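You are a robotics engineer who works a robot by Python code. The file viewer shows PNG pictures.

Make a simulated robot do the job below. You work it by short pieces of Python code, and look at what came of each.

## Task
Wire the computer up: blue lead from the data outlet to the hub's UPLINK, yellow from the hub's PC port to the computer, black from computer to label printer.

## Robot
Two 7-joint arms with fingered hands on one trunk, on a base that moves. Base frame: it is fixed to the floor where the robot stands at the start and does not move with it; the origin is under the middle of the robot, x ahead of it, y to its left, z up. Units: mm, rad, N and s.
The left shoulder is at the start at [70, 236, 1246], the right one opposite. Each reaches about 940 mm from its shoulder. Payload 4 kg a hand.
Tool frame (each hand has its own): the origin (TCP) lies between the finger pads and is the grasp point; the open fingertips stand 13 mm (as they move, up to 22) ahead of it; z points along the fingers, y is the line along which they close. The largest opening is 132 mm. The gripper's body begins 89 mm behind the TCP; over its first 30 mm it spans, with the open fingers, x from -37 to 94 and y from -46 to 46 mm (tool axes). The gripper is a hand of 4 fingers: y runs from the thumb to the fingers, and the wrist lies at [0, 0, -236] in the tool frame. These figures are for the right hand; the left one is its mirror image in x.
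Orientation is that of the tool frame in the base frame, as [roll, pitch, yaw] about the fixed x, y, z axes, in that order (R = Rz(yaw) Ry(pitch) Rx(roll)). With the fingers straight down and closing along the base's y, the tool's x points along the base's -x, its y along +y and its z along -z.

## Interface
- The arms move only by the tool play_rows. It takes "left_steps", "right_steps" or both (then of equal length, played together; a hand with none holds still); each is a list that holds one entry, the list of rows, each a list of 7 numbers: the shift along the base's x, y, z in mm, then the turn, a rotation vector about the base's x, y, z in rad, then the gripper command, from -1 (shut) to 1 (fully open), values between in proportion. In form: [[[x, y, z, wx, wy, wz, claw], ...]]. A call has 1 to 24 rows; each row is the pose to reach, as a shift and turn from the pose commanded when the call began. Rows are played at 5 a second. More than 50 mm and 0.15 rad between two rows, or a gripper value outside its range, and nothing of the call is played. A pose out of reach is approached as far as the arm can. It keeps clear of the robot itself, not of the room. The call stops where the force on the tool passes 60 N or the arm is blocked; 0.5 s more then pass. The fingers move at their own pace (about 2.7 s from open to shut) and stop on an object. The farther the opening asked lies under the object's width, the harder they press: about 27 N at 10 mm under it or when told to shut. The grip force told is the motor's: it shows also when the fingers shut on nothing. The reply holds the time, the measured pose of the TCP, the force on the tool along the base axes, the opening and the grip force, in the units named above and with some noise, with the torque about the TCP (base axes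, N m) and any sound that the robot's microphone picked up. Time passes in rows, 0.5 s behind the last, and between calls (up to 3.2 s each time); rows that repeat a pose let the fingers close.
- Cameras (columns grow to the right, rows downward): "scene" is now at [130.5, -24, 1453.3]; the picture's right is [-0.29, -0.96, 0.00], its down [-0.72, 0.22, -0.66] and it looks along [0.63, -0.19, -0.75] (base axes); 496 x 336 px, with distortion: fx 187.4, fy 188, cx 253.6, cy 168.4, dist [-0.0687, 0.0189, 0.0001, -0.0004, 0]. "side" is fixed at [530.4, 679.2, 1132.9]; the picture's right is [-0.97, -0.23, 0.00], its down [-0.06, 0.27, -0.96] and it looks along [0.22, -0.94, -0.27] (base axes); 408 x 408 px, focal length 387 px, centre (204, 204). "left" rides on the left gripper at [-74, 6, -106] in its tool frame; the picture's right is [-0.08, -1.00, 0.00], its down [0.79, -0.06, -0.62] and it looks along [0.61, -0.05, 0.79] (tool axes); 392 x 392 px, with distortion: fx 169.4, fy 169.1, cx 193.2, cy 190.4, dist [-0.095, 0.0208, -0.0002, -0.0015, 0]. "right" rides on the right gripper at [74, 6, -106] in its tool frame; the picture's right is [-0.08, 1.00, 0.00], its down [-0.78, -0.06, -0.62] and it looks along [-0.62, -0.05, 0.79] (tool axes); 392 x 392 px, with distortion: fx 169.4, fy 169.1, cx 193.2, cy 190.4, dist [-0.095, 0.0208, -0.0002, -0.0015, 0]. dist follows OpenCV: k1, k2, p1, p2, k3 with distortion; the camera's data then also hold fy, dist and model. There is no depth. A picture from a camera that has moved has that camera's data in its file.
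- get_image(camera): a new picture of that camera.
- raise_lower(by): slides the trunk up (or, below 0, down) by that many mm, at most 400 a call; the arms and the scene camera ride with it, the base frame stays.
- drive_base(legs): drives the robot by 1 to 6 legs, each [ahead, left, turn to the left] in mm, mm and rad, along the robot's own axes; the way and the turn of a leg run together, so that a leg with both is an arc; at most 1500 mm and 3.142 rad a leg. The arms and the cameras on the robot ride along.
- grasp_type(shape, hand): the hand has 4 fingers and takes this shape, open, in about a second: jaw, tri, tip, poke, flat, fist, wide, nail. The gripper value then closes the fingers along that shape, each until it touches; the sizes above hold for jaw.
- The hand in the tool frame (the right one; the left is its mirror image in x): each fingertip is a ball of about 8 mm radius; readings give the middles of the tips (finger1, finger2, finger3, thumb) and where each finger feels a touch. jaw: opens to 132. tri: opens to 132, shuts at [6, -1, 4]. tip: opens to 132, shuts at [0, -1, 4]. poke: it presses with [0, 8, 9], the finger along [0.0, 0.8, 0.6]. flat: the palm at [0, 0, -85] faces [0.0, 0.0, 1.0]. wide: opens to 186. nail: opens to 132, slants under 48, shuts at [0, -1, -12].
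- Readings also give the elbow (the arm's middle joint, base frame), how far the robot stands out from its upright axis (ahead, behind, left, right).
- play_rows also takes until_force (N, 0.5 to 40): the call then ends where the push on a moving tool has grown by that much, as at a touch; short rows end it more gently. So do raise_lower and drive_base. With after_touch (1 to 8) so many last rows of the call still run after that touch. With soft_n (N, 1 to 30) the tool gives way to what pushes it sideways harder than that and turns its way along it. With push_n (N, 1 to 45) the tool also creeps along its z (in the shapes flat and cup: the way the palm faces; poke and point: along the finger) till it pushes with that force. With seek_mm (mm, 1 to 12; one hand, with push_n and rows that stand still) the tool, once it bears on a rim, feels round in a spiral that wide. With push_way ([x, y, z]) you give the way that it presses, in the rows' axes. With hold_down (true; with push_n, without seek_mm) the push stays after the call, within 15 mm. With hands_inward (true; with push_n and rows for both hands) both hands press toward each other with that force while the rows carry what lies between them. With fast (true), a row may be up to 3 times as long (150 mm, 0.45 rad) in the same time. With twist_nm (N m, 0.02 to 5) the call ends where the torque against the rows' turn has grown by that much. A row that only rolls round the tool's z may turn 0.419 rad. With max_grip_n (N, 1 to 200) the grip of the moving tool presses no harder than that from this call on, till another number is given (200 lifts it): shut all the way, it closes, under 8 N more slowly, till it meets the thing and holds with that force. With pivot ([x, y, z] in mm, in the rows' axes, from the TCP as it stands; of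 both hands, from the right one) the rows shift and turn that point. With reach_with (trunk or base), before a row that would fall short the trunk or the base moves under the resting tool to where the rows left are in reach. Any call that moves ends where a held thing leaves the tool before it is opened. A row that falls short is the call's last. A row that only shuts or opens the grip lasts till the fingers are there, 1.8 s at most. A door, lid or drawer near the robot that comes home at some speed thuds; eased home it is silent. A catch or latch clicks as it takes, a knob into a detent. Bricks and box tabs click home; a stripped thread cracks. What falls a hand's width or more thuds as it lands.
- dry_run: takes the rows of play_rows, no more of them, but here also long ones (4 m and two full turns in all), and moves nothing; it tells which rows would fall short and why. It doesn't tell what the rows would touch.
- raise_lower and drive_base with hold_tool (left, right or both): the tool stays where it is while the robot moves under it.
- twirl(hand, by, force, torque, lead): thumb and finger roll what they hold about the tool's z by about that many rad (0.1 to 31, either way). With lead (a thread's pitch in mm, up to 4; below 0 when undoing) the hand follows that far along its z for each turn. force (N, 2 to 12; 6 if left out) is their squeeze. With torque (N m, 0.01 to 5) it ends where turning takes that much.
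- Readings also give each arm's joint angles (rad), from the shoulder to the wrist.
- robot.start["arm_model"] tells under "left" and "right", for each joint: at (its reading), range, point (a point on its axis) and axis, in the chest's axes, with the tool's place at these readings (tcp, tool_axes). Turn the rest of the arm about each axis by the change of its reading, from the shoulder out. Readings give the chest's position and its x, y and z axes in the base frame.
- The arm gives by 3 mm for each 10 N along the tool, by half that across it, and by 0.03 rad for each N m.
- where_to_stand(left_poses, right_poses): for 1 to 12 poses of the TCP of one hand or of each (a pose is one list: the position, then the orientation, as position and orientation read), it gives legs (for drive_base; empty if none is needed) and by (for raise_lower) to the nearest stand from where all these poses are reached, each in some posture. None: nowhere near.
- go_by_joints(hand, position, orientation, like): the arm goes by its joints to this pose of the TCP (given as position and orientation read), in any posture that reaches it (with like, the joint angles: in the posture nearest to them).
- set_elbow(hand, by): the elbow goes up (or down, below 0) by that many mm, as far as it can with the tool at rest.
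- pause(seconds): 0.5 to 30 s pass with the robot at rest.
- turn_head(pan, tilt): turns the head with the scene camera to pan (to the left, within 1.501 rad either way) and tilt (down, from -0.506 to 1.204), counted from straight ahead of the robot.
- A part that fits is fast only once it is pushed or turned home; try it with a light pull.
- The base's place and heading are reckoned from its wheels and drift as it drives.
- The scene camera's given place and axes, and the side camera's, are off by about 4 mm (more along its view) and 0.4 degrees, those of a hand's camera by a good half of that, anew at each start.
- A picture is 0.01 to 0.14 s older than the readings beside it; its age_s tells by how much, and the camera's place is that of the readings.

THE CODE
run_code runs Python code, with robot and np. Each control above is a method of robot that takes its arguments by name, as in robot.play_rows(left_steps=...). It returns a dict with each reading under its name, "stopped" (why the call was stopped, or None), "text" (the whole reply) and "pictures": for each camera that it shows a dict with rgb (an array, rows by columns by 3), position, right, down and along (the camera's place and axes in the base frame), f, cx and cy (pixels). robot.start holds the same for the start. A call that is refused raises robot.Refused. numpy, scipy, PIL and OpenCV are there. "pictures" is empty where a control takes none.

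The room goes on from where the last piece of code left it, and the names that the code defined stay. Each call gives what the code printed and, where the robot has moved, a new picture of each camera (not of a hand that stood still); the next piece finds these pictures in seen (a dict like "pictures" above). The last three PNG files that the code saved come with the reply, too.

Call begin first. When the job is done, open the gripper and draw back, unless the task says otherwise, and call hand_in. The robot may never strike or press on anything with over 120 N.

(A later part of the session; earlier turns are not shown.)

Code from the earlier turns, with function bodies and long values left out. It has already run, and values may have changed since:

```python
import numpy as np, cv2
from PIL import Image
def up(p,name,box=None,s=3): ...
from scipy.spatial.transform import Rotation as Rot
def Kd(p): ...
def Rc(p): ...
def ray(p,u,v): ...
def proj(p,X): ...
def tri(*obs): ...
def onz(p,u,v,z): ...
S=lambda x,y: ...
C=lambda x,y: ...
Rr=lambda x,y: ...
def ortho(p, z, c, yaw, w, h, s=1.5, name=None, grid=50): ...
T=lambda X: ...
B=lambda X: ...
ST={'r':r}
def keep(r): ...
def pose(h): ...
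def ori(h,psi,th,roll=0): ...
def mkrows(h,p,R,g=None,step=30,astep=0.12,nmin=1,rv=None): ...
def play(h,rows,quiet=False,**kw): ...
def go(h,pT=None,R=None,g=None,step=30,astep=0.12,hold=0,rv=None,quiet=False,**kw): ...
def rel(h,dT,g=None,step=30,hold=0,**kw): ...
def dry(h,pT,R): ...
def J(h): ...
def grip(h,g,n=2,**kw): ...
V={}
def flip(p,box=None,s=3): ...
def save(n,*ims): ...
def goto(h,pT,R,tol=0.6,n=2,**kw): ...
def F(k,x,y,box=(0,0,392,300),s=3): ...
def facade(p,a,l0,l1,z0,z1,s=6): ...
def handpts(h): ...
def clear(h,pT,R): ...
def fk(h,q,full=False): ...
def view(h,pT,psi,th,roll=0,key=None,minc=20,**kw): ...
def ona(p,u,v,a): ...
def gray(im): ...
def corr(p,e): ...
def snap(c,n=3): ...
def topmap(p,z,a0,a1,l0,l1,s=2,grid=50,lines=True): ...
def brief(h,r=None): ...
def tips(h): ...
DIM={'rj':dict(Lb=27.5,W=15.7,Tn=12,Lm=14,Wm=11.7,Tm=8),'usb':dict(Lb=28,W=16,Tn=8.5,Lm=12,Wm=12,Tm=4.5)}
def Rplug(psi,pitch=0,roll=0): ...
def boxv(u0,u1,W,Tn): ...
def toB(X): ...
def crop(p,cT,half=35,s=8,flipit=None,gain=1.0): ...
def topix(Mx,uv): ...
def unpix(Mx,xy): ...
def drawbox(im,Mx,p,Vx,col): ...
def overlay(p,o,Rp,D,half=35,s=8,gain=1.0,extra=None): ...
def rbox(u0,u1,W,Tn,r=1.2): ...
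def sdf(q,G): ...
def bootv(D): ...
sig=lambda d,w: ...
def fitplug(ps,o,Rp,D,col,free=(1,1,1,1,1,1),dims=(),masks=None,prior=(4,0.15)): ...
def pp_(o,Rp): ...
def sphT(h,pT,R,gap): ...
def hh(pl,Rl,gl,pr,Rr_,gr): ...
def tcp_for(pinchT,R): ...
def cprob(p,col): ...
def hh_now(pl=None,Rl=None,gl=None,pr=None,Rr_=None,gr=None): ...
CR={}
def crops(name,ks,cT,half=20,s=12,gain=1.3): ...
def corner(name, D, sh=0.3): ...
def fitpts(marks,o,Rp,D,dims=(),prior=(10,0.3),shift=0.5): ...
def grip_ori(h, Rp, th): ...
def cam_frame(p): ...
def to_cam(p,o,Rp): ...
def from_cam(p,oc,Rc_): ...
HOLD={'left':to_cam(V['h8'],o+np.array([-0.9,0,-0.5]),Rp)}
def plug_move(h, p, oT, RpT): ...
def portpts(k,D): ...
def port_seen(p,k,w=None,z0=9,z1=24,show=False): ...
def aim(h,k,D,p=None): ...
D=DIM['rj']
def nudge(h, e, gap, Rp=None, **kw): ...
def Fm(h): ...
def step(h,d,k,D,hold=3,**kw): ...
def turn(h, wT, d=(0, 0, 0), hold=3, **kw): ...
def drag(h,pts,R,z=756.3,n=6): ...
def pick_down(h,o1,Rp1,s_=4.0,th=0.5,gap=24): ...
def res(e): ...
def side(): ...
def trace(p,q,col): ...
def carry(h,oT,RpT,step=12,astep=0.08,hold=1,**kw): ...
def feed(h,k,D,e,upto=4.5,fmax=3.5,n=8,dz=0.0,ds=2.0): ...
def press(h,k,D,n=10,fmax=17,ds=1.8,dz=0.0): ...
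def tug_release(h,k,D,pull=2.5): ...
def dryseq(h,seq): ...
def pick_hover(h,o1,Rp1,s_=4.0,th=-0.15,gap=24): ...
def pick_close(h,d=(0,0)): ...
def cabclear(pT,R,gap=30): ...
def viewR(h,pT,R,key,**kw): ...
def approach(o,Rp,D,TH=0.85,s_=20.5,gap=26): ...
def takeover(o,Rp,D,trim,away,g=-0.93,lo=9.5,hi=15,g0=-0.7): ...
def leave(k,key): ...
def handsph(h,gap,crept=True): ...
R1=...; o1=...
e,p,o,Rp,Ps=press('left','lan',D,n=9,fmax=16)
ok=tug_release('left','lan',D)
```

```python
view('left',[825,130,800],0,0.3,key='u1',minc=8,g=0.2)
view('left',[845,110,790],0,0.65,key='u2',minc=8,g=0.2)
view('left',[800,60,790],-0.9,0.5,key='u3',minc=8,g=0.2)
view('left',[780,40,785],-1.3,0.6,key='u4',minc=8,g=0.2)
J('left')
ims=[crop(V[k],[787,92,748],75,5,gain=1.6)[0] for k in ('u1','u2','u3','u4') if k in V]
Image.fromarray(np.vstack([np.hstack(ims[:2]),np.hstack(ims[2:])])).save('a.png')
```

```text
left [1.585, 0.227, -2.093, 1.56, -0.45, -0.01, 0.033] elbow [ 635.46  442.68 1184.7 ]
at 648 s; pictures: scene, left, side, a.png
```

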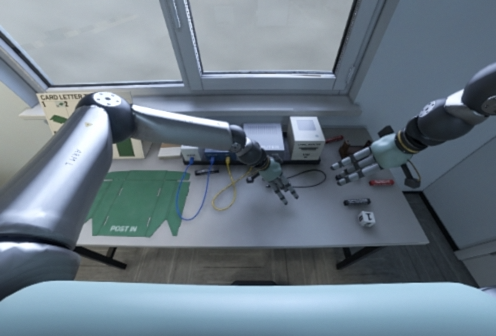

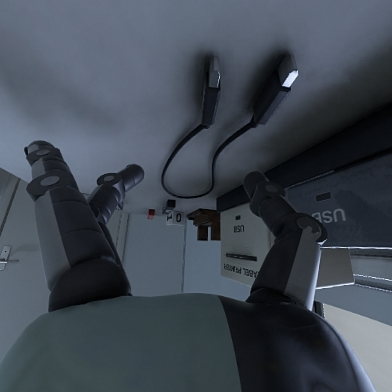

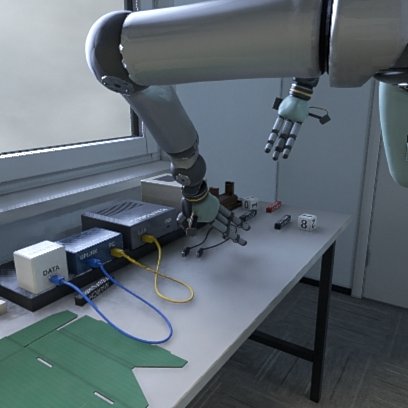

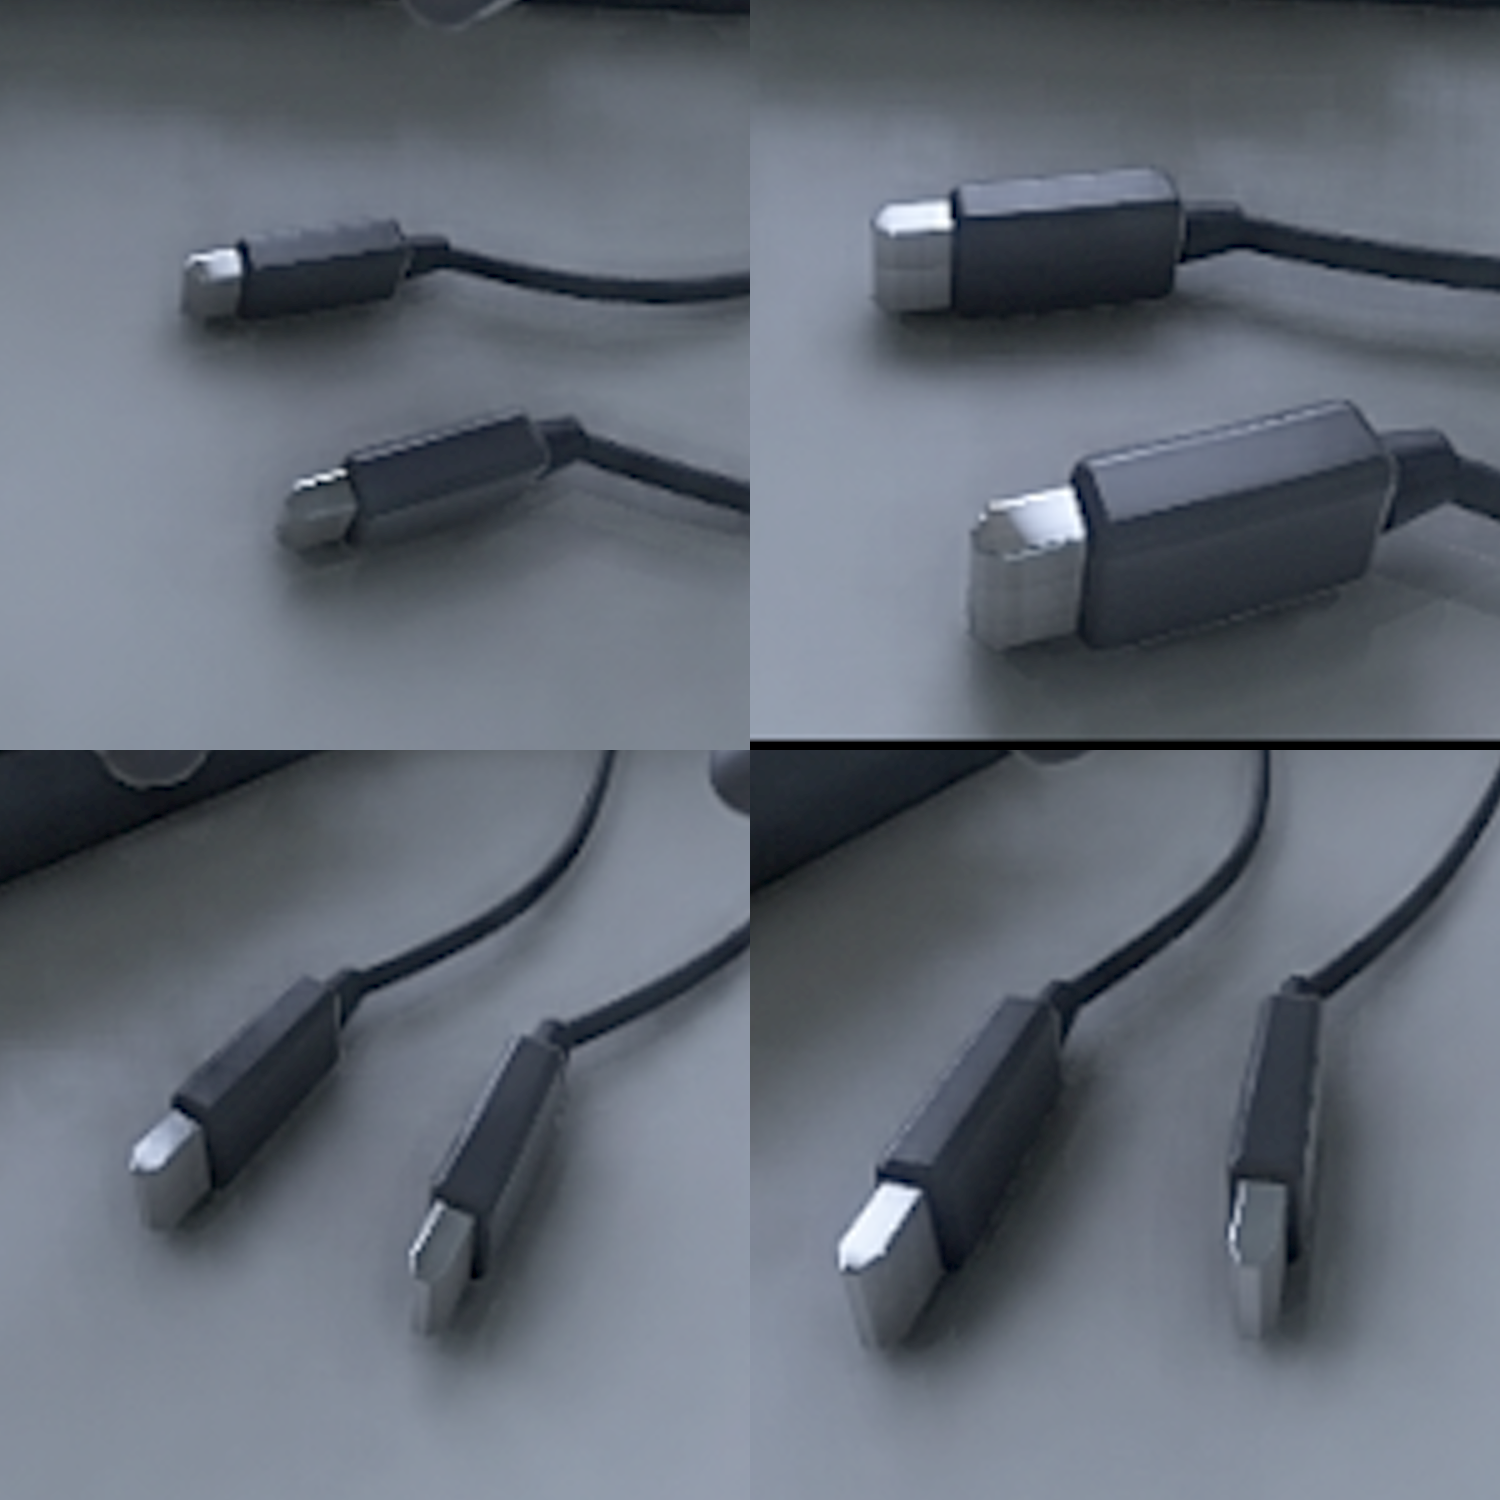

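```python
for k in ('u1','u2','u3','u4'): CR[k]=crop(V[k],[787,92,748],75,5)[1]
m1={'u1':dict(ftl=(243,243),rtl=(392,220),rbl=(403,243),fbl=(248,268),fbr=(243,318),rbr=(395,292)),
'u2':dict(ftl=(205,188),rtl=(408,168),rbl=(425,200),fbl=(212,218),fbr=(208,313),rbr=(420,295)),
'u3':dict(ftl=(175,353),rtl=(308,228),rbl=(332,240),fbl=(203,365),fbr=(218,438),rbr=(337,308)),
'u4':dict(ftl=(128,415),rtl=(253,248),rbl=(295,250),fbl=(178,415),fbr=(205,520),rbr=(310,335))}
m2={'u1':dict(ftl=(348,460),rtl=(522,412),rbl=(538,445),fbl=(360,497),fbr=(357,540),rbr=(540,480)),
'u2':dict(ftl=(330,468),rtl=(595,402),rbl=(635,457),fbl=(353,525),fbr=(345,648),rbr=(618,577)),
'u3':dict(ftl=(433,442),rtl=(525,287),rbl=(558,300),fbl=(475,460),fbr=(480,528)),
'u4':dict(ftl=(485,415),rtl=(523,245),rbl=(570,248),fbl=(548,418),fbr=(548,512))}
D=dict(DIM['usb'])
K1=fitpts(m1,[803,110,748],Rplug(1.85,0,np.pi/2),D,dims=('Lb','W','Tn'),shift=1.0)
K2=fitpts(m2,[767,95,748],Rplug(1.9,0,np.pi/2),D,dims=('Lb','W','Tn'),shift=1.0)
for K in (K1,K2): print(K[0],Rot.from_matrix(K[1]).as_euler('ZYX'),K[2])
ims=[[overlay(V[k],K[0],K[1],K[2],40,5,gain=1.6)[0] for k in ('u1','u2','u3','u4')] for K in (K1,K2)]
Image.fromarray(np.vstack([np.hstack(i) for i in ims])).save('a.png')
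```

```text
rms px 0.44 shifts [ 0.36  0.63 -0.37  0.88 -0.6   0.22 -1.72 -1.31] sd [0.72 1.53 1.12] [1.02 0.79 0.88]
rms px 0.94 shifts [ 0.42  0.53 -0.54  0.47 -0.06 -0.1  -2.86 -1.85] sd [0.68 1.3  0.56] [0.76 0.53 0.81]
[800.34 111.71 748.64] [1.8  0.01 1.63] {'Lb': np.float64(26.967456567293752), 'W': np.float64(14.465713008571775), 'Tn': np.float64(5.910036190728258), 'Lm': 12, 'Wm': 12, 'Tm': 4.5}
[767.86  96.78 748.21] [1.84 0.06 1.64] {'Lb': np.float64(26.293341918134697), 'W': np.float64(15.03705745417899), 'Tn': np.float64(5.997591747280891), 'Lm': 12, 'Wm': 12, 'Tm': 4.5}
at 648 s; pictures: a.png
```

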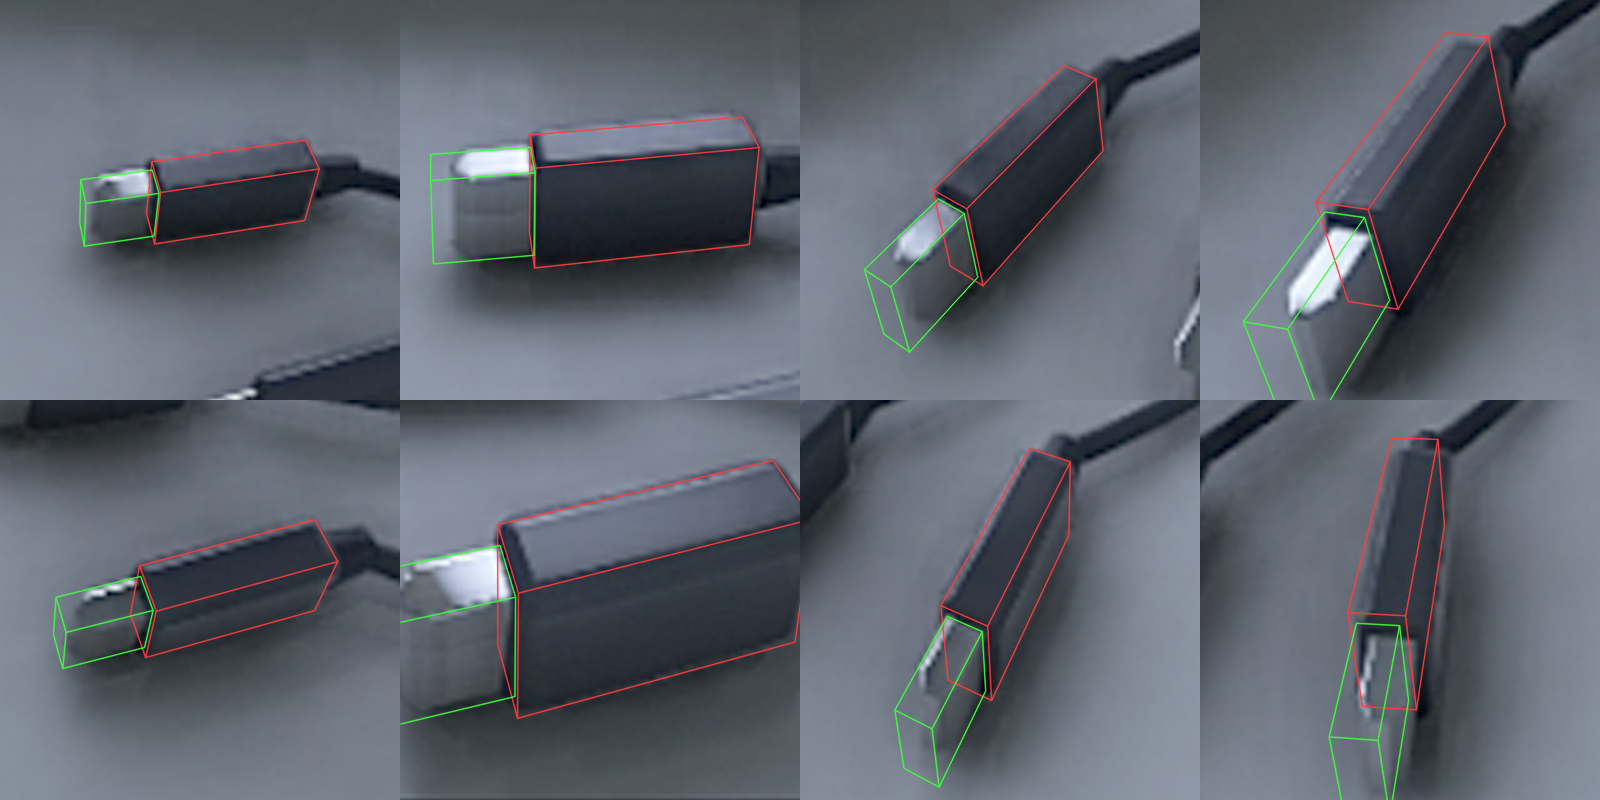

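```python
DIM['usb']=dict(Lb=26.6,W=15.0,Tn=6.6,Lm=9.4,Wm=11.8,Tm=4.4);D=DIM['usb']
r=rel('left',[-10,30,70],step=25,quiet=True)
r=go('left',[740,250,900],ori('left',-0.3,0.8),quiet=True);brief('left');J('left')
print([j['range'] for j in robot.start['arm_model']['left']['joints']] if 'joints' in robot.start['arm_model']['left'] else robot.start['arm_model']['left'])
for dl in (0,-40,-90,-130,-170):
    print('left insert at rel',dl,end=': ');dryseq('left',[([830,157+dl,810],ori('left',-0.02,0.85)),([868,157+dl,792],ori('left',-0.02,0.85))])
for dl in (-60,40,90,130):
    print('right pick at rel',dl,end=': ');dryseq('right',[([720,50+dl,900],ori('right',1.2,0.0)),([768,157+dl,830],ori('right',1.84,-0.15)),([768,157+dl,755],ori('right',1.84,-0.15))])
```

```text
left T [741.74 246.45 902.  ] psi -0.301 th 0.803 roll -0.003 F [0.35 0.77 1.1 ] gap 77.4 grip 0.1 t 651.7
left [1.834, 0.653, -2.08, 2.356, -0.908, -0.86, 1.197] elbow [ 580.42  579.68 1254.6 ]
{'at': [2.00678, 0.46949, -1.84673, 1.67342, -1.46102, 0.3749, -1.97048], 'range': [[-1.15192, 2.96706], [-0.40143, 2.56563], [-2.56563, 2.56563], [0.03491, 2.51327], [-1.46608, 1.46608], [-2.00713, 2.00713], [-3.00197, 3.00197]], 'point': [[65.9, 162.9, 0.4], [65.9, 236.1, 0.4], [150.0, 283.3, 39.9], [362.3, 366.4, 130.1], [508.1, 125.7, 113.9], [535.0, 136.9, 41.0], [535.3, 136.8, -14.0]], 'axis': [[0.0, -1.0, 0.0005], [-0.4252, 0.0004, 0.9051], [-0.8071, -0.4527, -0.3789], [0.2975, 0.2425, -0.9234], [-0.8551, -0.3624, -0.3707], [-0.3894, 0.9211, -0.0023], [-0.0053, 0.0002, 1.0]], 'slides': [False, False, False, False, False, False, False], 'tcp': [536.2, 136.8, -195.4], 'tool_axes': [[-1.0, -0.0004, -0.0053], [-0.0004, 1.0, -0.0002], [0.0053, -0.0002, -1.0]]}
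left insert at rel 0: 3 every row is in reach
left insert at rel -40: 3 every row is in reach
left insert at rel -90: 3 every row is in reach
left insert at rel -130: 3 every row is in reach
left insert at rel -170: 3 every row is in reach
right pick at rel -60: 6 every row is in reach
right pick at rel 40: 6 every row is in reach
right pick at rel 90: 6 every row is in reach
right pick at rel 130: 6 right hand would fall short: row 5, 6 (row 5: joint 2, 5 at its end (1 is at the shoulder); short by 11.0 mm and 0.052 rad; no clear posture reaches the last pose from here; it does with the base 0.0 mm ahead and 100.0 to the left; it does with the tool turned by [0.262, -0.017, 0.0] rad about the base axes; with reach_with the robot looks for a place from which the rows are in reach)
at 652 s; pictures: scene, left, side
```

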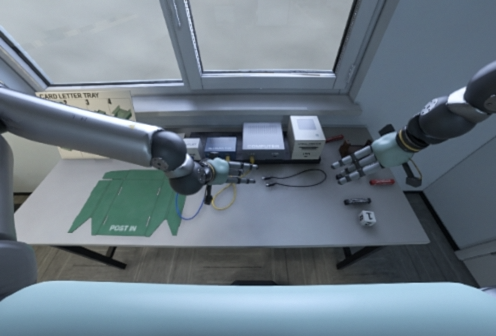

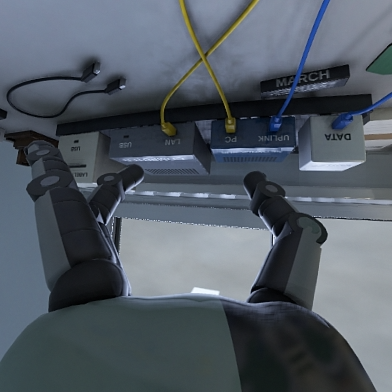

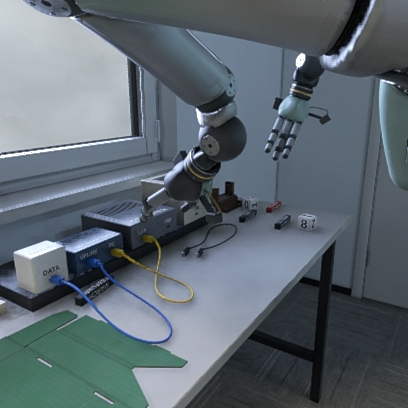

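```python
print('prn',end=' ');dryseq('left',[([830,-70,810],ori('left',-0.02,0.85)),([872,-70,792],ori('left',-0.02,0.85))])
r=go('left',[740,290,830],ori('left',-1.2,0.7),quiet=True,g=-0.5);brief('left');J('left')
o1=K2[0].copy();o1[2]=747.6;Rp1=Rplug(1.84,0,np.pi/2)
r=go('right',[720,-20,920],ori('right',1.2,0.0),g=-0.5,quiet=True)
Rg=pick_hover('right',o1,Rp1,gap=18)
print(hh_now(),(tips('right')[[1,3]]-o1)@Rp1)
pr=snap('right');pl=snap('left')
tp=tips('right')[[1,3]].copy();tp[:,2]=748
save('a.png',overlay(pr,o1,Rp1,D,40,10,gain=1.5,extra=np.r_[tp,tips('right')[[1,3]]])[0],overlay(pl,o1,Rp1,D,40,10,gain=1.5,extra=np.r_[tp,tips('right')[[1,3]]])[0])
```

```text
prn 4 left hand would fall short: row 3, 4 (row 3: the arm would meet the other arm; short by 37.0 mm and 0.035 rad; another posture of the arm reaches the last pose; with reach_with the robot looks for a place from which the rows are in reach)
left T [737.8  295.36 831.1 ] psi -1.201 th 0.698 roll -0.001 F [ 0.46 -0.36 -0.3 ] gap 32.2 grip 0.1 t 653.8
left [1.695, 1.021, -2.149, 2.005, -0.442, 0.066, -0.291] elbow [ 493.6   672.82 1202.6 ]
right T [767.81  94.16 770.  ] psi 1.837 th -0.154 roll 0.003 F [-0.12  0.6   0.  ] gap 16.5 grip 0.0 t 660.7
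right [1.74, 0.054, -2.22, 1.463, -1.091, 0.169, -0.436] elbow [ 637.52  -75.89 1231.1 ]
(np.float64(117.3), (60, 82), np.float64(99.0)) [[ -3.07  15.96 -17.37]
 [ -2.8   18.24  18.24]]
at 661 s; pictures: scene, right, left, side, a.png
```

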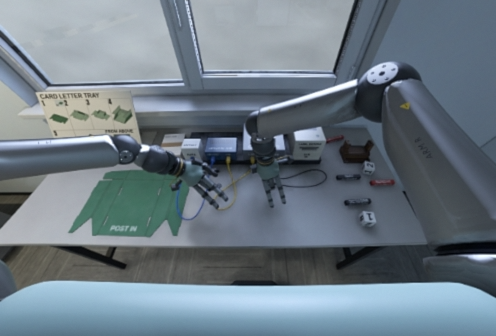

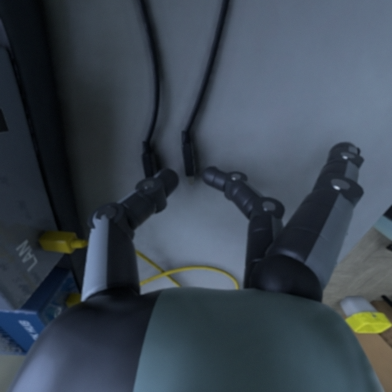

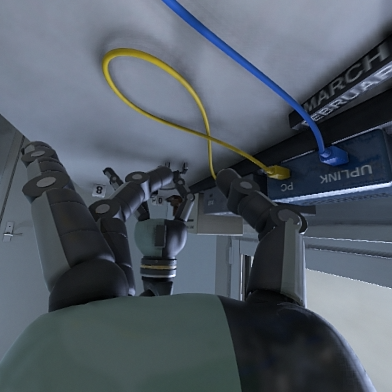

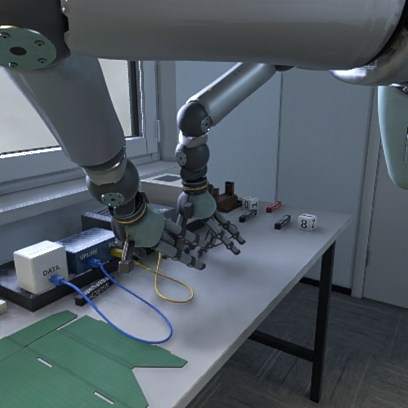

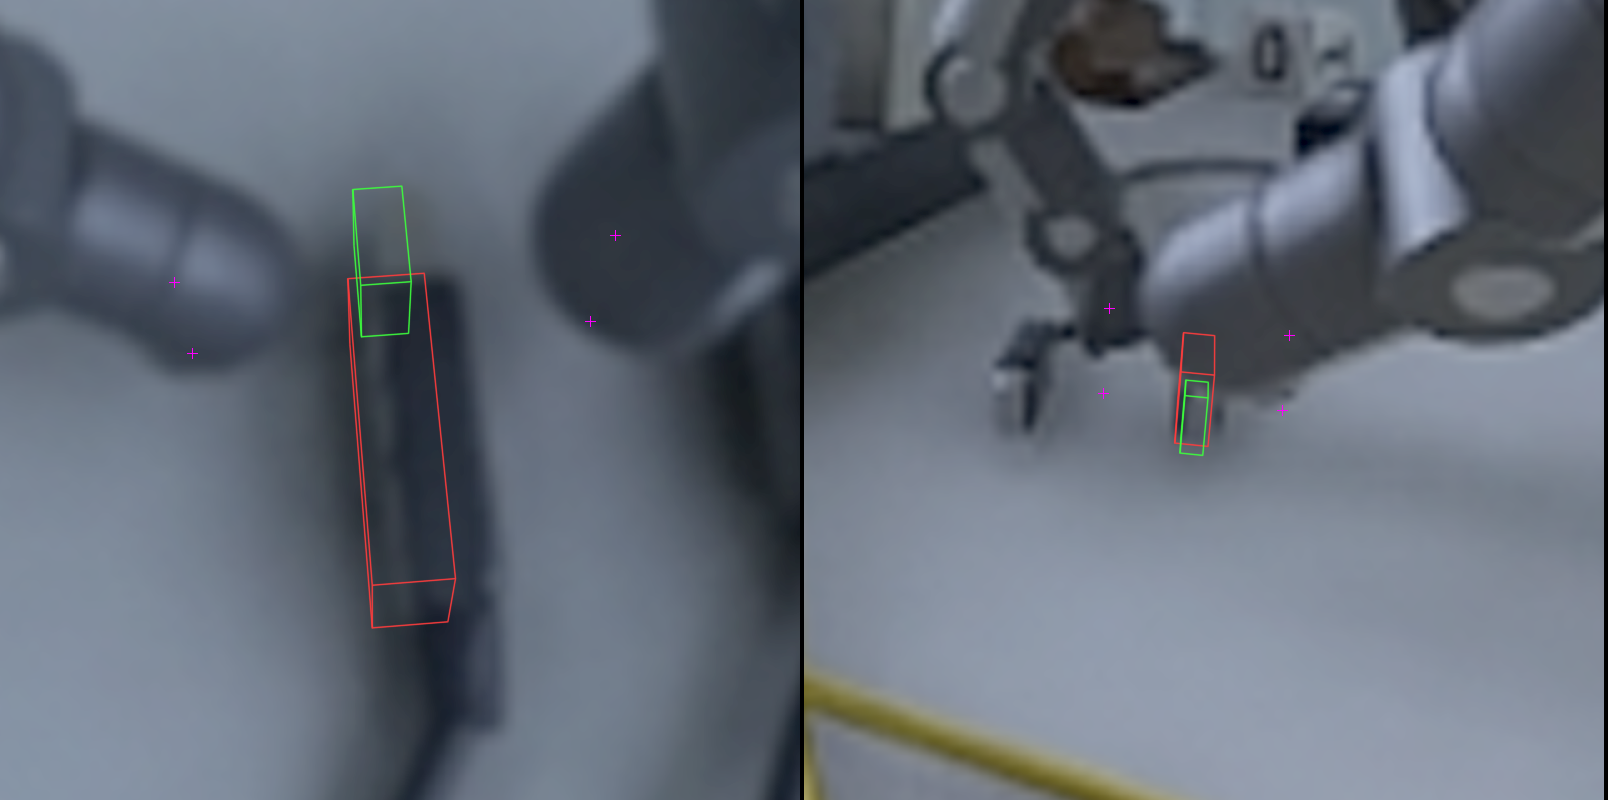

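```python
pick_close('right',(1.0,-0.9))
```

```text
right T [768.03  92.43 756.4 ] psi 1.837 th -0.154 roll 0.002 F [ 0.14 -0.37 -0.1 ] gap 16.9 grip 0.1 t 663.7
    ["stopped in row 9 (right hand): the force on the tool changed by as much as was asked; the commanded pose now lies on the row's line, as far along as the tool got"]
right T [768.71  91.72 754.7 ] psi 1.835 th -0.154 roll 0.002 F [-0.45 -0.81  3.  ] gap 16.9 grip 0.0 t 664.4
[None, None, None, [-6.0, -21.0, 15.2]]
right T [767.79  93.62 754.  ] psi 1.837 th -0.154 roll 0.002 F [-0.01  0.32  1.1 ] gap 3.6 grip 23.7 t 665.9
[None, [0.4, 4.2, 4.6], None, [0.7, -5.4, 3.6]] [[23.1, 91.6, -2.9], [-0.2, 9.5, 4.6], [-22.3, 89.5, -1.3], [0.8, -10.7, 2.7]]
right T [767.6   90.99 793.5 ] psi 1.837 th -0.154 roll 0.003 F [-0.06 -0.13 -0.3 ] gap 3.6 grip 23.9 t 667.5
[None, [-0.1, 4.2, 4.5], None, [0.1, -4.3, 2.8]] [[22.8, 79.4, 3.5], [0.1, 8.8, 5.4], [-22.7, 83.4, 2.2], [0.8, -10.7, 2.7]]
at 668 s; pictures: scene, right, side, a.png
```

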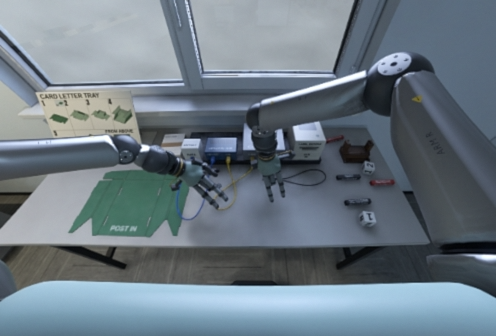

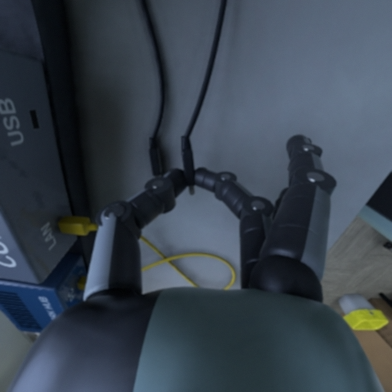

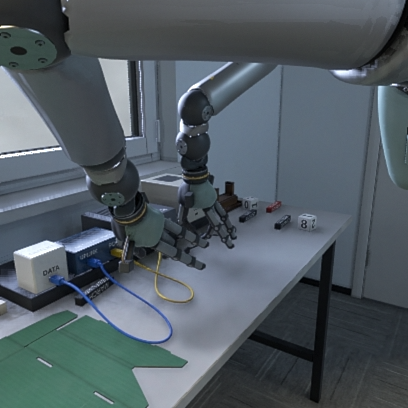

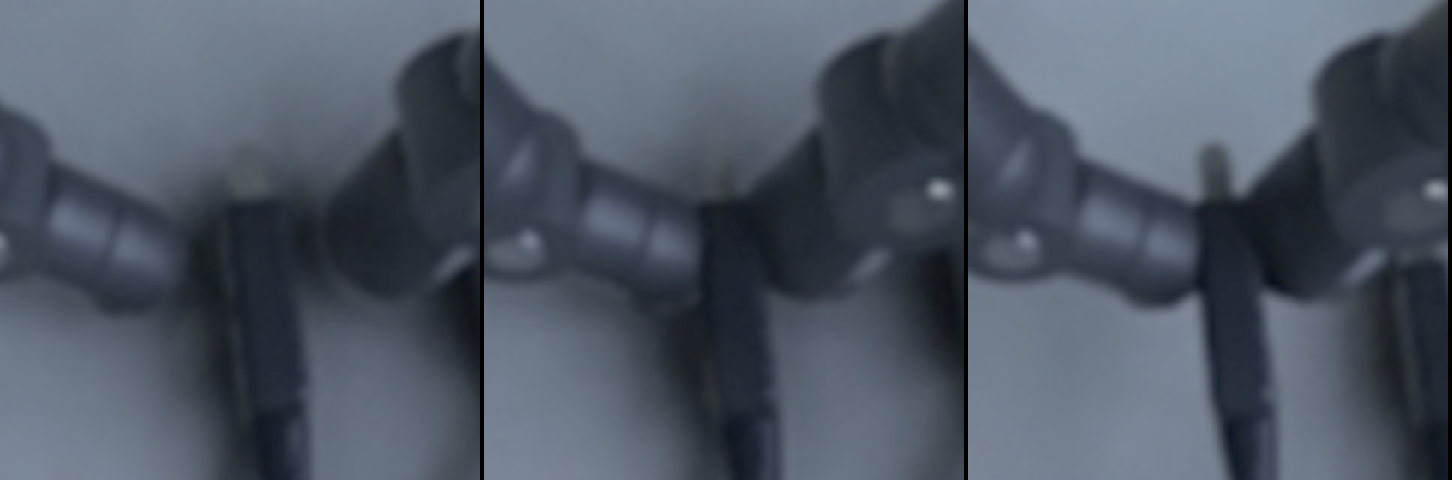

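```python
r=go('left',[760,370,960],ori('left',-1.0,0.6),quiet=True);brief('left');J('left')
r=go('right',[760,90,860],ori('right',1.6,-0.15),quiet=True,step=20);brief('right')
r=go('right',[755,90,890],ori('right',0.9,-0.15),quiet=True,step=20,astep=0.1,hold=2);brief('right');s1=side()
r=go('right',[745,100,905],ori('right',-0.2,-0.15),quiet=True,step=20,astep=0.1,hold=2);brief('right');J('right');print(r.get('right_touch'))
s2=side()
save('a.png',crop(s1,[740,80,790],75,5,gain=1.3)[0],crop(s2,[740,80,790],75,5,gain=1.3)[0])
```

```text
left T [761.5  368.02 960.5 ] psi -0.998 th 0.600 roll -0.003 F [-0.55 -0.53  0.2 ] gap 32.2 grip 0.0 t 669.9
left [2.035, 1.166, -2.042, 2.073, -0.845, 0.182, -0.028] elbow [ 447.15  698.61 1251.4 ]
right T [760.31  88.8  859.6 ] psi 1.604 th -0.150 roll 0.001 F [ 0.26 -0.12 -0.4 ] gap 3.6 grip 24.8 t 671.2
right T [755.4   90.49 889.4 ] psi 0.902 th -0.154 roll -0.001 F [-0.55 -0.53  0.4 ] gap 3.6 grip 23.9 t 673.4
right T [745.93 100.73 904.9 ] psi -0.196 th -0.144 roll -0.003 F [ 0.71  0.37 -0.2 ] gap 3.6 grip 24.1 t 676.3
right [1.923, 0.243, -2.025, 1.566, -1.218, 0.485, 1.501] elbow [ 618.96 -138.32 1296.9 ]
[None, [0.4, 4.0, 4.9], None, [0.2, -5.1, 3.2]]
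at 677 s; pictures: scene, right, left, side, a.png
```

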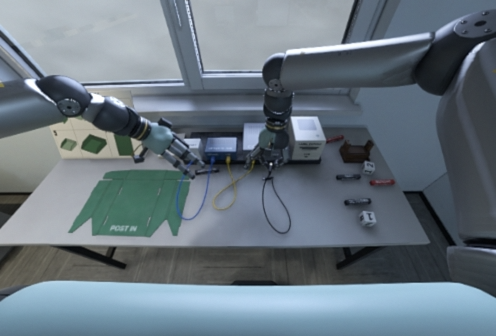

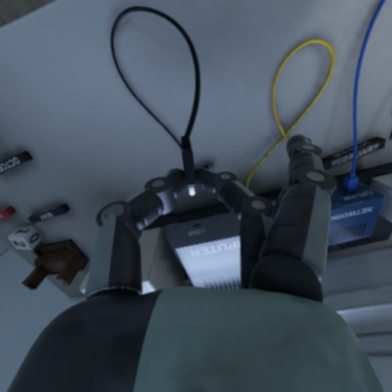

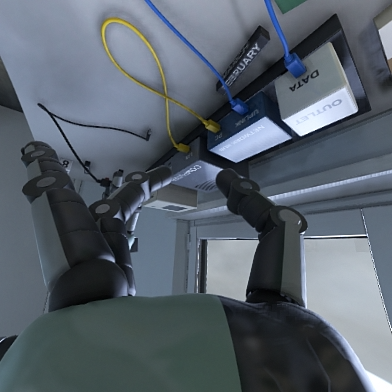

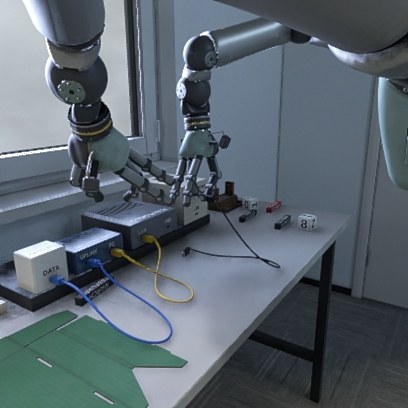

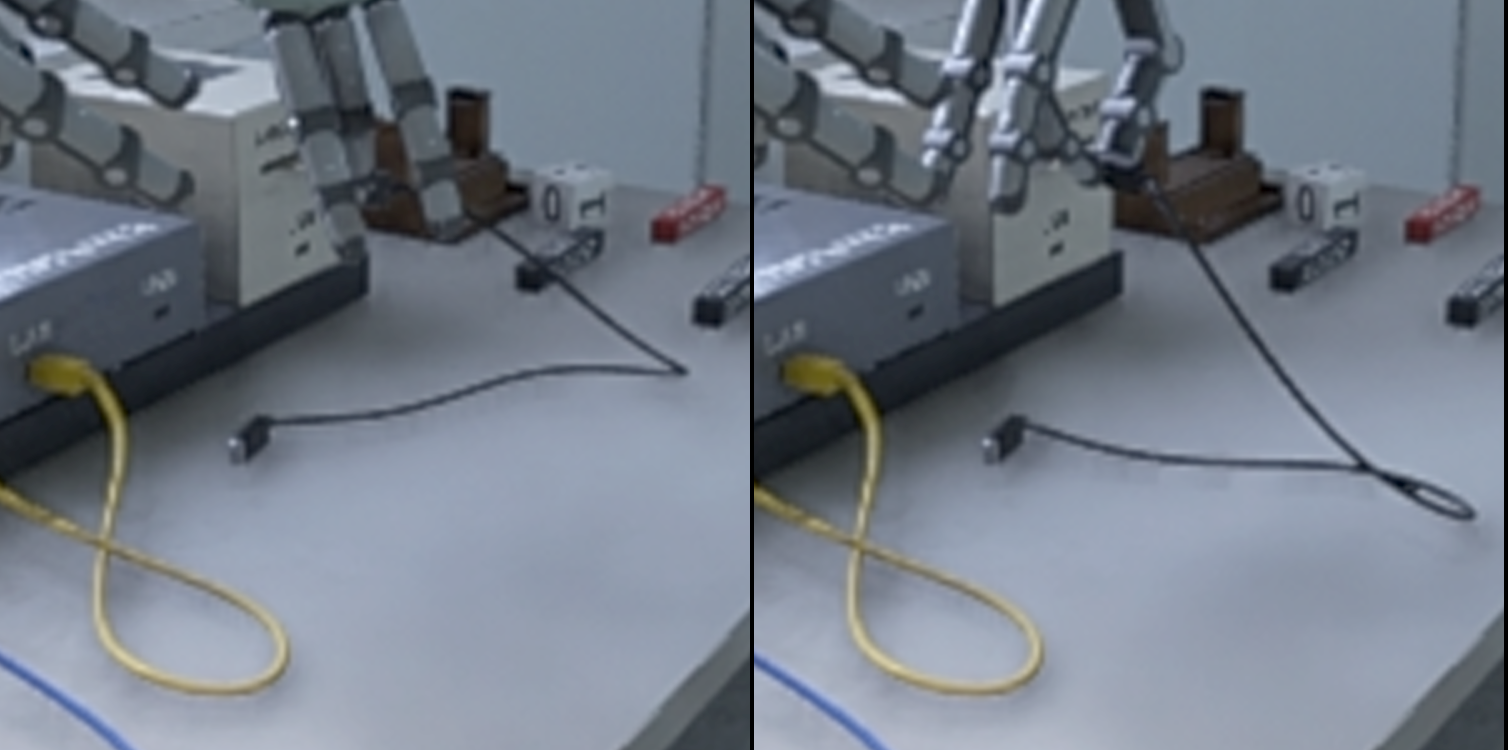

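```python
r=go('right',[735,115,905],ori('right',-1.25,-0.15),quiet=True,step=20,astep=0.1,hold=2);brief('right');J('right');print(r.get('right_touch'))
t,R=pose('right');pin=T(t+R@np.array([0,-0.5,4.0]))
Rp=Rplug(-1.25,0,np.pi/2);o=pin+Rp[:,0]*4.5;print(o)
for th,back in ((0.85,90),(0.85,40),(0.6,35),(1.1,35),(0.85,0)):
    Rl=grip_ori('left',Rp,th);tl=tcp_for(o-Rp[:,0]*20.5,Rl)-T(Rl[:,2])*back
    print(th,back,tl,hh_now(tl,Rl,30),clear('left',tl,Rl),end=' ')
    R85=grip_ori('left',Rp,0.85);t85=tcp_for(o-Rp[:,0]*20.5,R85)-T(R85[:,2])*110
    dryseq('left',[(t85+[0,30,30],R85),(tl,Rl)])
save('a.png',overlay(snap('right'),o,Rp,D,40,10,gain=1.5)[0],crop(side(),[740,110,810],80,5,gain=1.3)[0])
```

```text
right T [734.9  113.69 906.  ] psi -1.258 th -0.151 roll 0.000 F [ 0.08 -0.5  -0.5 ] gap 3.1 grip 24.1 t 679.9
right [1.813, 0.391, -1.824, 1.73, -1.243, 0.269, 2.618] elbow [ 616.21 -185.02 1263.1 ]
[None, [-0.2, 4.1, 4.5], None, [-0.5, -4.3, 3.6]]
[735.66 109.84 902.05]
0.85 90 [648.06 176.75 901.55] (np.float64(74.4), (15, 22), np.float64(90.4)) (np.float64(51.5), np.float64(220.6)) 5 left hand would fall short: row 2, 3, 4, 5 (row 2: joint 4 at its end (1 is at the shoulder); short by 25.0 mm and 0.209 rad; another posture of the arm reaches the last pose; with reach_with the robot looks for a place from which the rows are in reach)
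0.85 40 [691.22 151.51 901.55] (np.float64(29.8), (15, 19), np.float64(65.9)) (np.float64(51.5), np.float64(177.5)) 5 left hand would fall short: row 2, 3, 4, 5 (row 2: joint 4 at its end (1 is at the shoulder); short by 25.0 mm and 0.209 rad; another posture of the arm reaches the last pose; with reach_with the robot looks for a place from which the rows are in reach)
0.6 35 [691.71 140.04 901.55] (np.float64(19.9), (15, 19), np.float64(65.1)) (np.float64(51.5), np.float64(176.5)) 5 left hand would fall short: row 2, 3, 4, 5 (row 2: joint 4 at its end (1 is at the shoulder); short by 25.0 mm and 0.209 rad; another posture of the arm reaches the last pose; with reach_with the robot looks for a place from which the rows are in reach)
1.1 35 [701.45 156.7  901.55] (np.float64(30.9), (15, 18), np.float64(57.3)) (np.float64(51.5), np.float64(163.2)) 5 left hand would fall short: row 2, 3, 4, 5 (row 2: joint 4 at its end (1 is at the shoulder); short by 25.0 mm and 0.209 rad; another posture of the arm reaches the last pose; with reach_with the robot looks for a place from which the rows are in reach)
0.85 0 [725.75 131.31 901.55] (np.float64(6.8), (15, 18), np.float64(44.0)) (np.float64(51.5), np.float64(142.9)) 5 left hand would fall short: row 2, 3, 4, 5 (row 2: joint 4 at its end (1 is at the shoulder); short by 25.0 mm and 0.209 rad; another posture of the arm reaches the last pose; with reach_with the robot looks for a place from which the rows are in reach)
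at 680 s; pictures: scene, right, side, a.png
```

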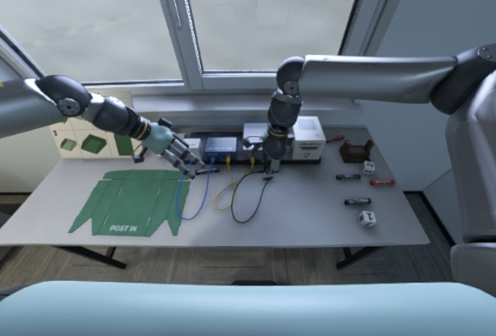

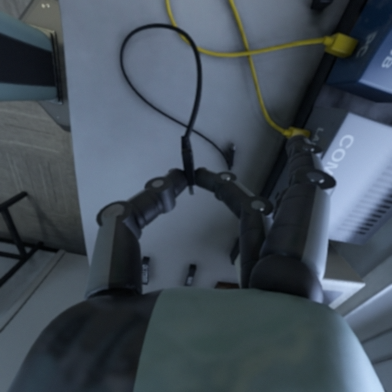

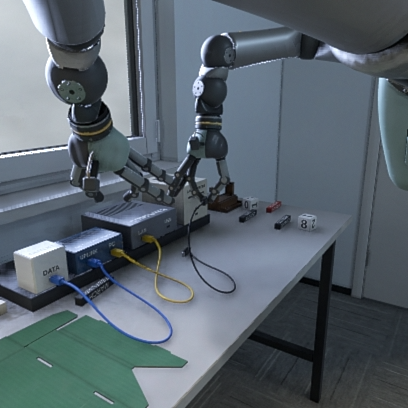

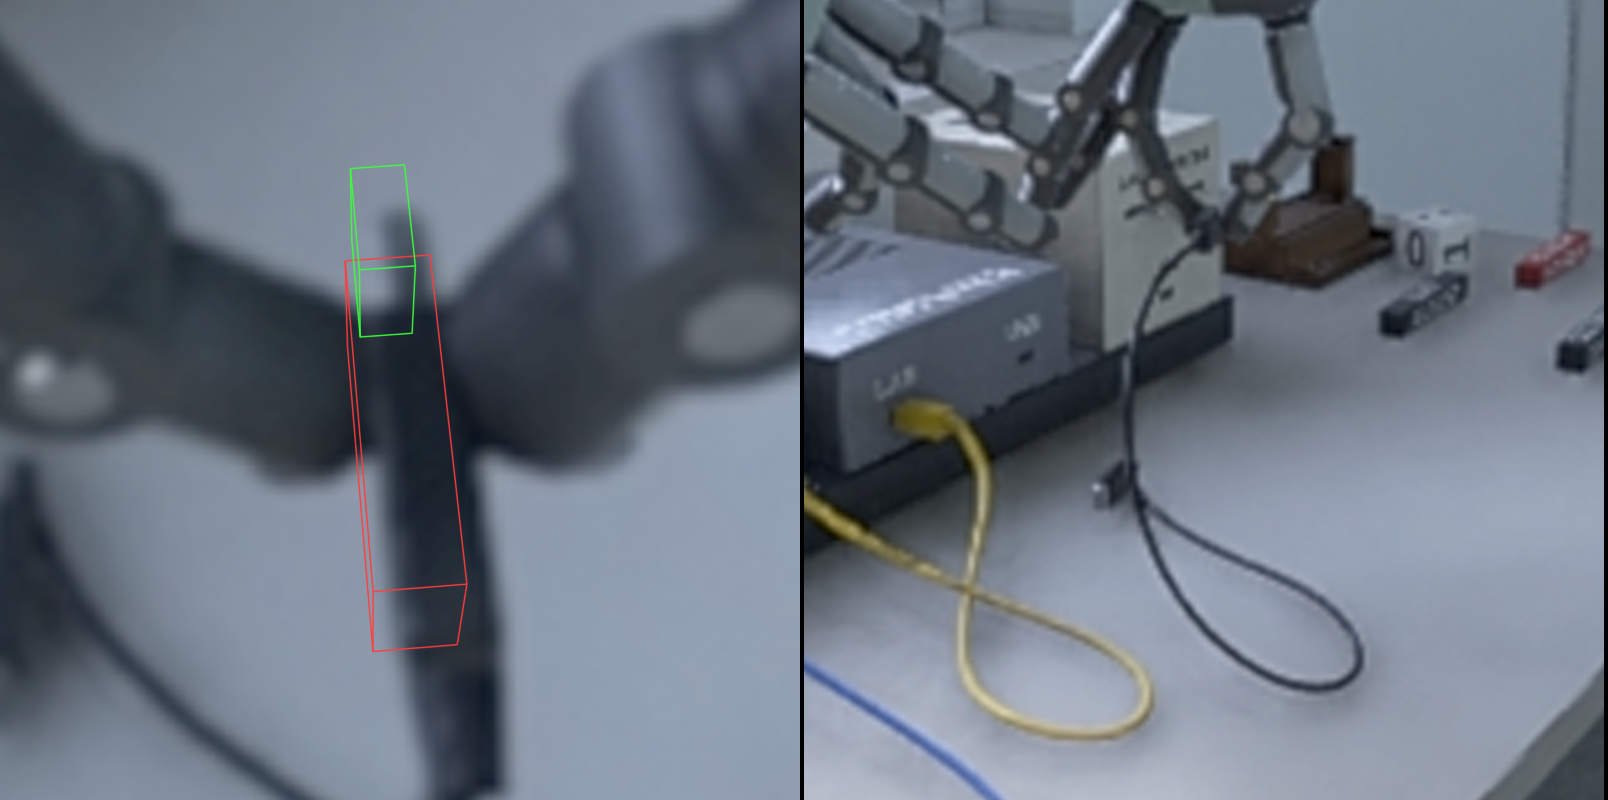

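```python
R85=grip_ori('left',Rp,0.85);t0=tcp_for(o-Rp[:,0]*20.5,R85);zl=T(R85[:,2])
for pre in ([700,260,920],[720,260,920],[690,220,905]):
  for th,back in ((0.85,45),(0.85,0),(1.1,35),(0.65,30)):
    Rl=grip_ori('left',Rp,th);tl=tcp_for(o-Rp[:,0]*20.5,Rl)-T(Rl[:,2])*back
    print(pre,th,back,end=' ')
    dryseq('left',[(np.array(pre,float),grip_ori('left',Rp,1.1)),(tl,Rl)])
print(ST['r']['text'][-900:])
```

```text
[700, 260, 920] 0.85 45 5 every row is in reach
[700, 260, 920] 0.85 0 5 every row is in reach
[700, 260, 920] 1.1 35 5 every row is in reach
[700, 260, 920] 0.65 30 6 left hand would fall short: row 6 (row 6: joint 5, 7 at its end (1 is at the shoulder); short by 7.0 mm and 0.035 rad; another posture of the arm reaches the last pose; with reach_with the robot looks for a place from which the rows are in reach)
[720, 260, 920] 0.85 45 5 every row is in reach
[720, 260, 920] 0.85 0 5 every row is in reach
[720, 260, 920] 1.1 35 5 every row is in reach
[720, 260, 920] 0.65 30 6 left hand would fall short: row 6 (row 6: joint 5, 7 at its end (1 is at the shoulder); short by 7.0 mm and 0.035 rad; another posture of the arm reaches the last pose; with reach_with the robot looks for a place from which the rows are in reach)
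[690, 220, 905] 0.85 45 5 every row is in reach
[690, 220, 905] 0.85 0 5 every row is in reach
[690, 220, 905] 1.1 35 5 every row is in reach
[690, 220, 905] 0.65 30 6 left hand would fall short: row 6 (row 6: joint 5, 7 at its end (1 is at the shoulder); short by 5.0 mm and 0.035 rad; another posture of the arm reaches the last pose; with reach_with the robot looks for a place from which the rows are in reach)
_elbow: [657.5, 499.5, 1251.2]
right_position: [728.3, -150.3, 906.0]
right_orientation: [-3.142, -0.151, 1.527]
right_wrist_force: [-0.1, -0.5, -0.5]
right_mean force: [-0.12, 0.36, -0.3]
right_ft_torque: [-0.02, 0.01, 0.0]
right_finger_gap: 3.1
right_grasp_force: 24.1
right_shape: tip
right_fingertips: [[22.8, 79.4, 3.5], [0.1, 8.8, 5.4], [-23.2, 85.2, 1.3], [0.8, -10.7, 2.7]]
right_touch: [-, [-0.2, 4.1, 4.5], -, [-0.5, -4.3, 3.6]]
right_joint angles: [1.813, 0.391, -1.824, 1.73, -1.243, 0.269, 2.618]
right_elbow: [512.7, -388.7, 1263.1]
right joints allow a turn about the tool's z of: [0.349, -5.934]
trunk travel left (down, up): [-672.0, 268.0]
robot x, y, heading: [265.6, 68.7, -0.354]
stands out: [612.0, 288.0, 623.0, 409.0]
chest position: [267.4, 67.1, 1191.2]
chest axes: [[0.9371, -0.349, -0.0036], [0.349, 0.9371, -0.0011], [0.0038, -0.0003, 1.0]]
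head pan, tilt: [0.002, 0.901]
at 680 s; pictures: scene, side
```

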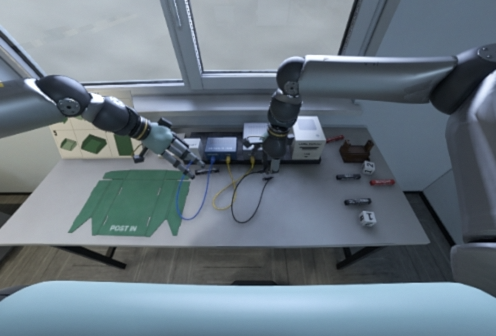

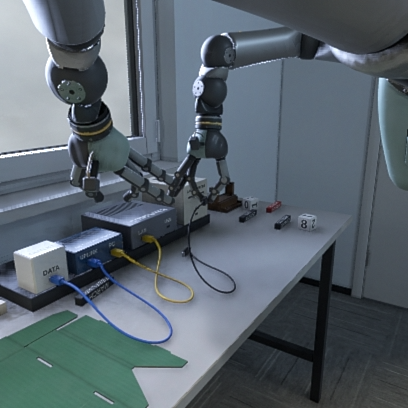

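```python
Ru=ori('left',-0.45,0.8);tu=np.array([700,175,925.]);print(hh_now(tu,Ru,40))
dryseq('left',[(np.array([700,250,950.]),Ru),(tu,Ru)])
if hh_now(tu,Ru,40)[0]>15:
    go('left',[700,250,950],Ru,g=-0.4,quiet=True)
    viewR('left',tu,Ru,'h3',step=15,until_force=5)
    go('left',[700,250,945],Ru,quiet=True)
R11=grip_ori('left',Rp,1.1)
go('left',[690,240,925],R11,quiet=True,g=-0.5);brief('left');J('left')
viewR('left',tcp_for(o-Rp[:,0]*20.5,R11)-T(R11[:,2])*45+[-12,-3,0],R11,'h2',step=12,until_force=5)
viewR('left',t0-zl*32,R85,'h1',step=10,until_force=5);brief('left');J('left')
crops('b.png',['h1','h2','h3'],o-Rp[:,0]*10,27,11,gain=1.7)
save('a.png',*[overlay(V[k],o,Rp,D,27,11,gain=1.7)[0] for k in('h1','h2','h3')])
```

```text
(np.float64(2.2), (60, 24), np.float64(2.2))
3 every row is in reach
left T [688.02 240.82 924.6 ] psi 2.103 th -1.572 roll 1.568 F [ 0.13 -0.06 -0.1 ] gap 32.9 grip 0.0 t 683.6
left [1.038, 1.105, -2.154, 2.262, 0.895, -0.058, -2.381] elbow [ 435.94  691.76 1091.5 ]
left T [697.61 148.45 900.  ] psi 0.034 th 1.575 roll 1.564 F [ 0.53 -0.55  0.3 ] gap 32.9 grip 0.0 t 690.0
left [0.724, 0.646, -1.957, 2.154, 1.251, -0.379, -2.775] elbow [479.01 576.87 965.  ]
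at 690 s; pictures: scene, left, side, b.png, a.png
```

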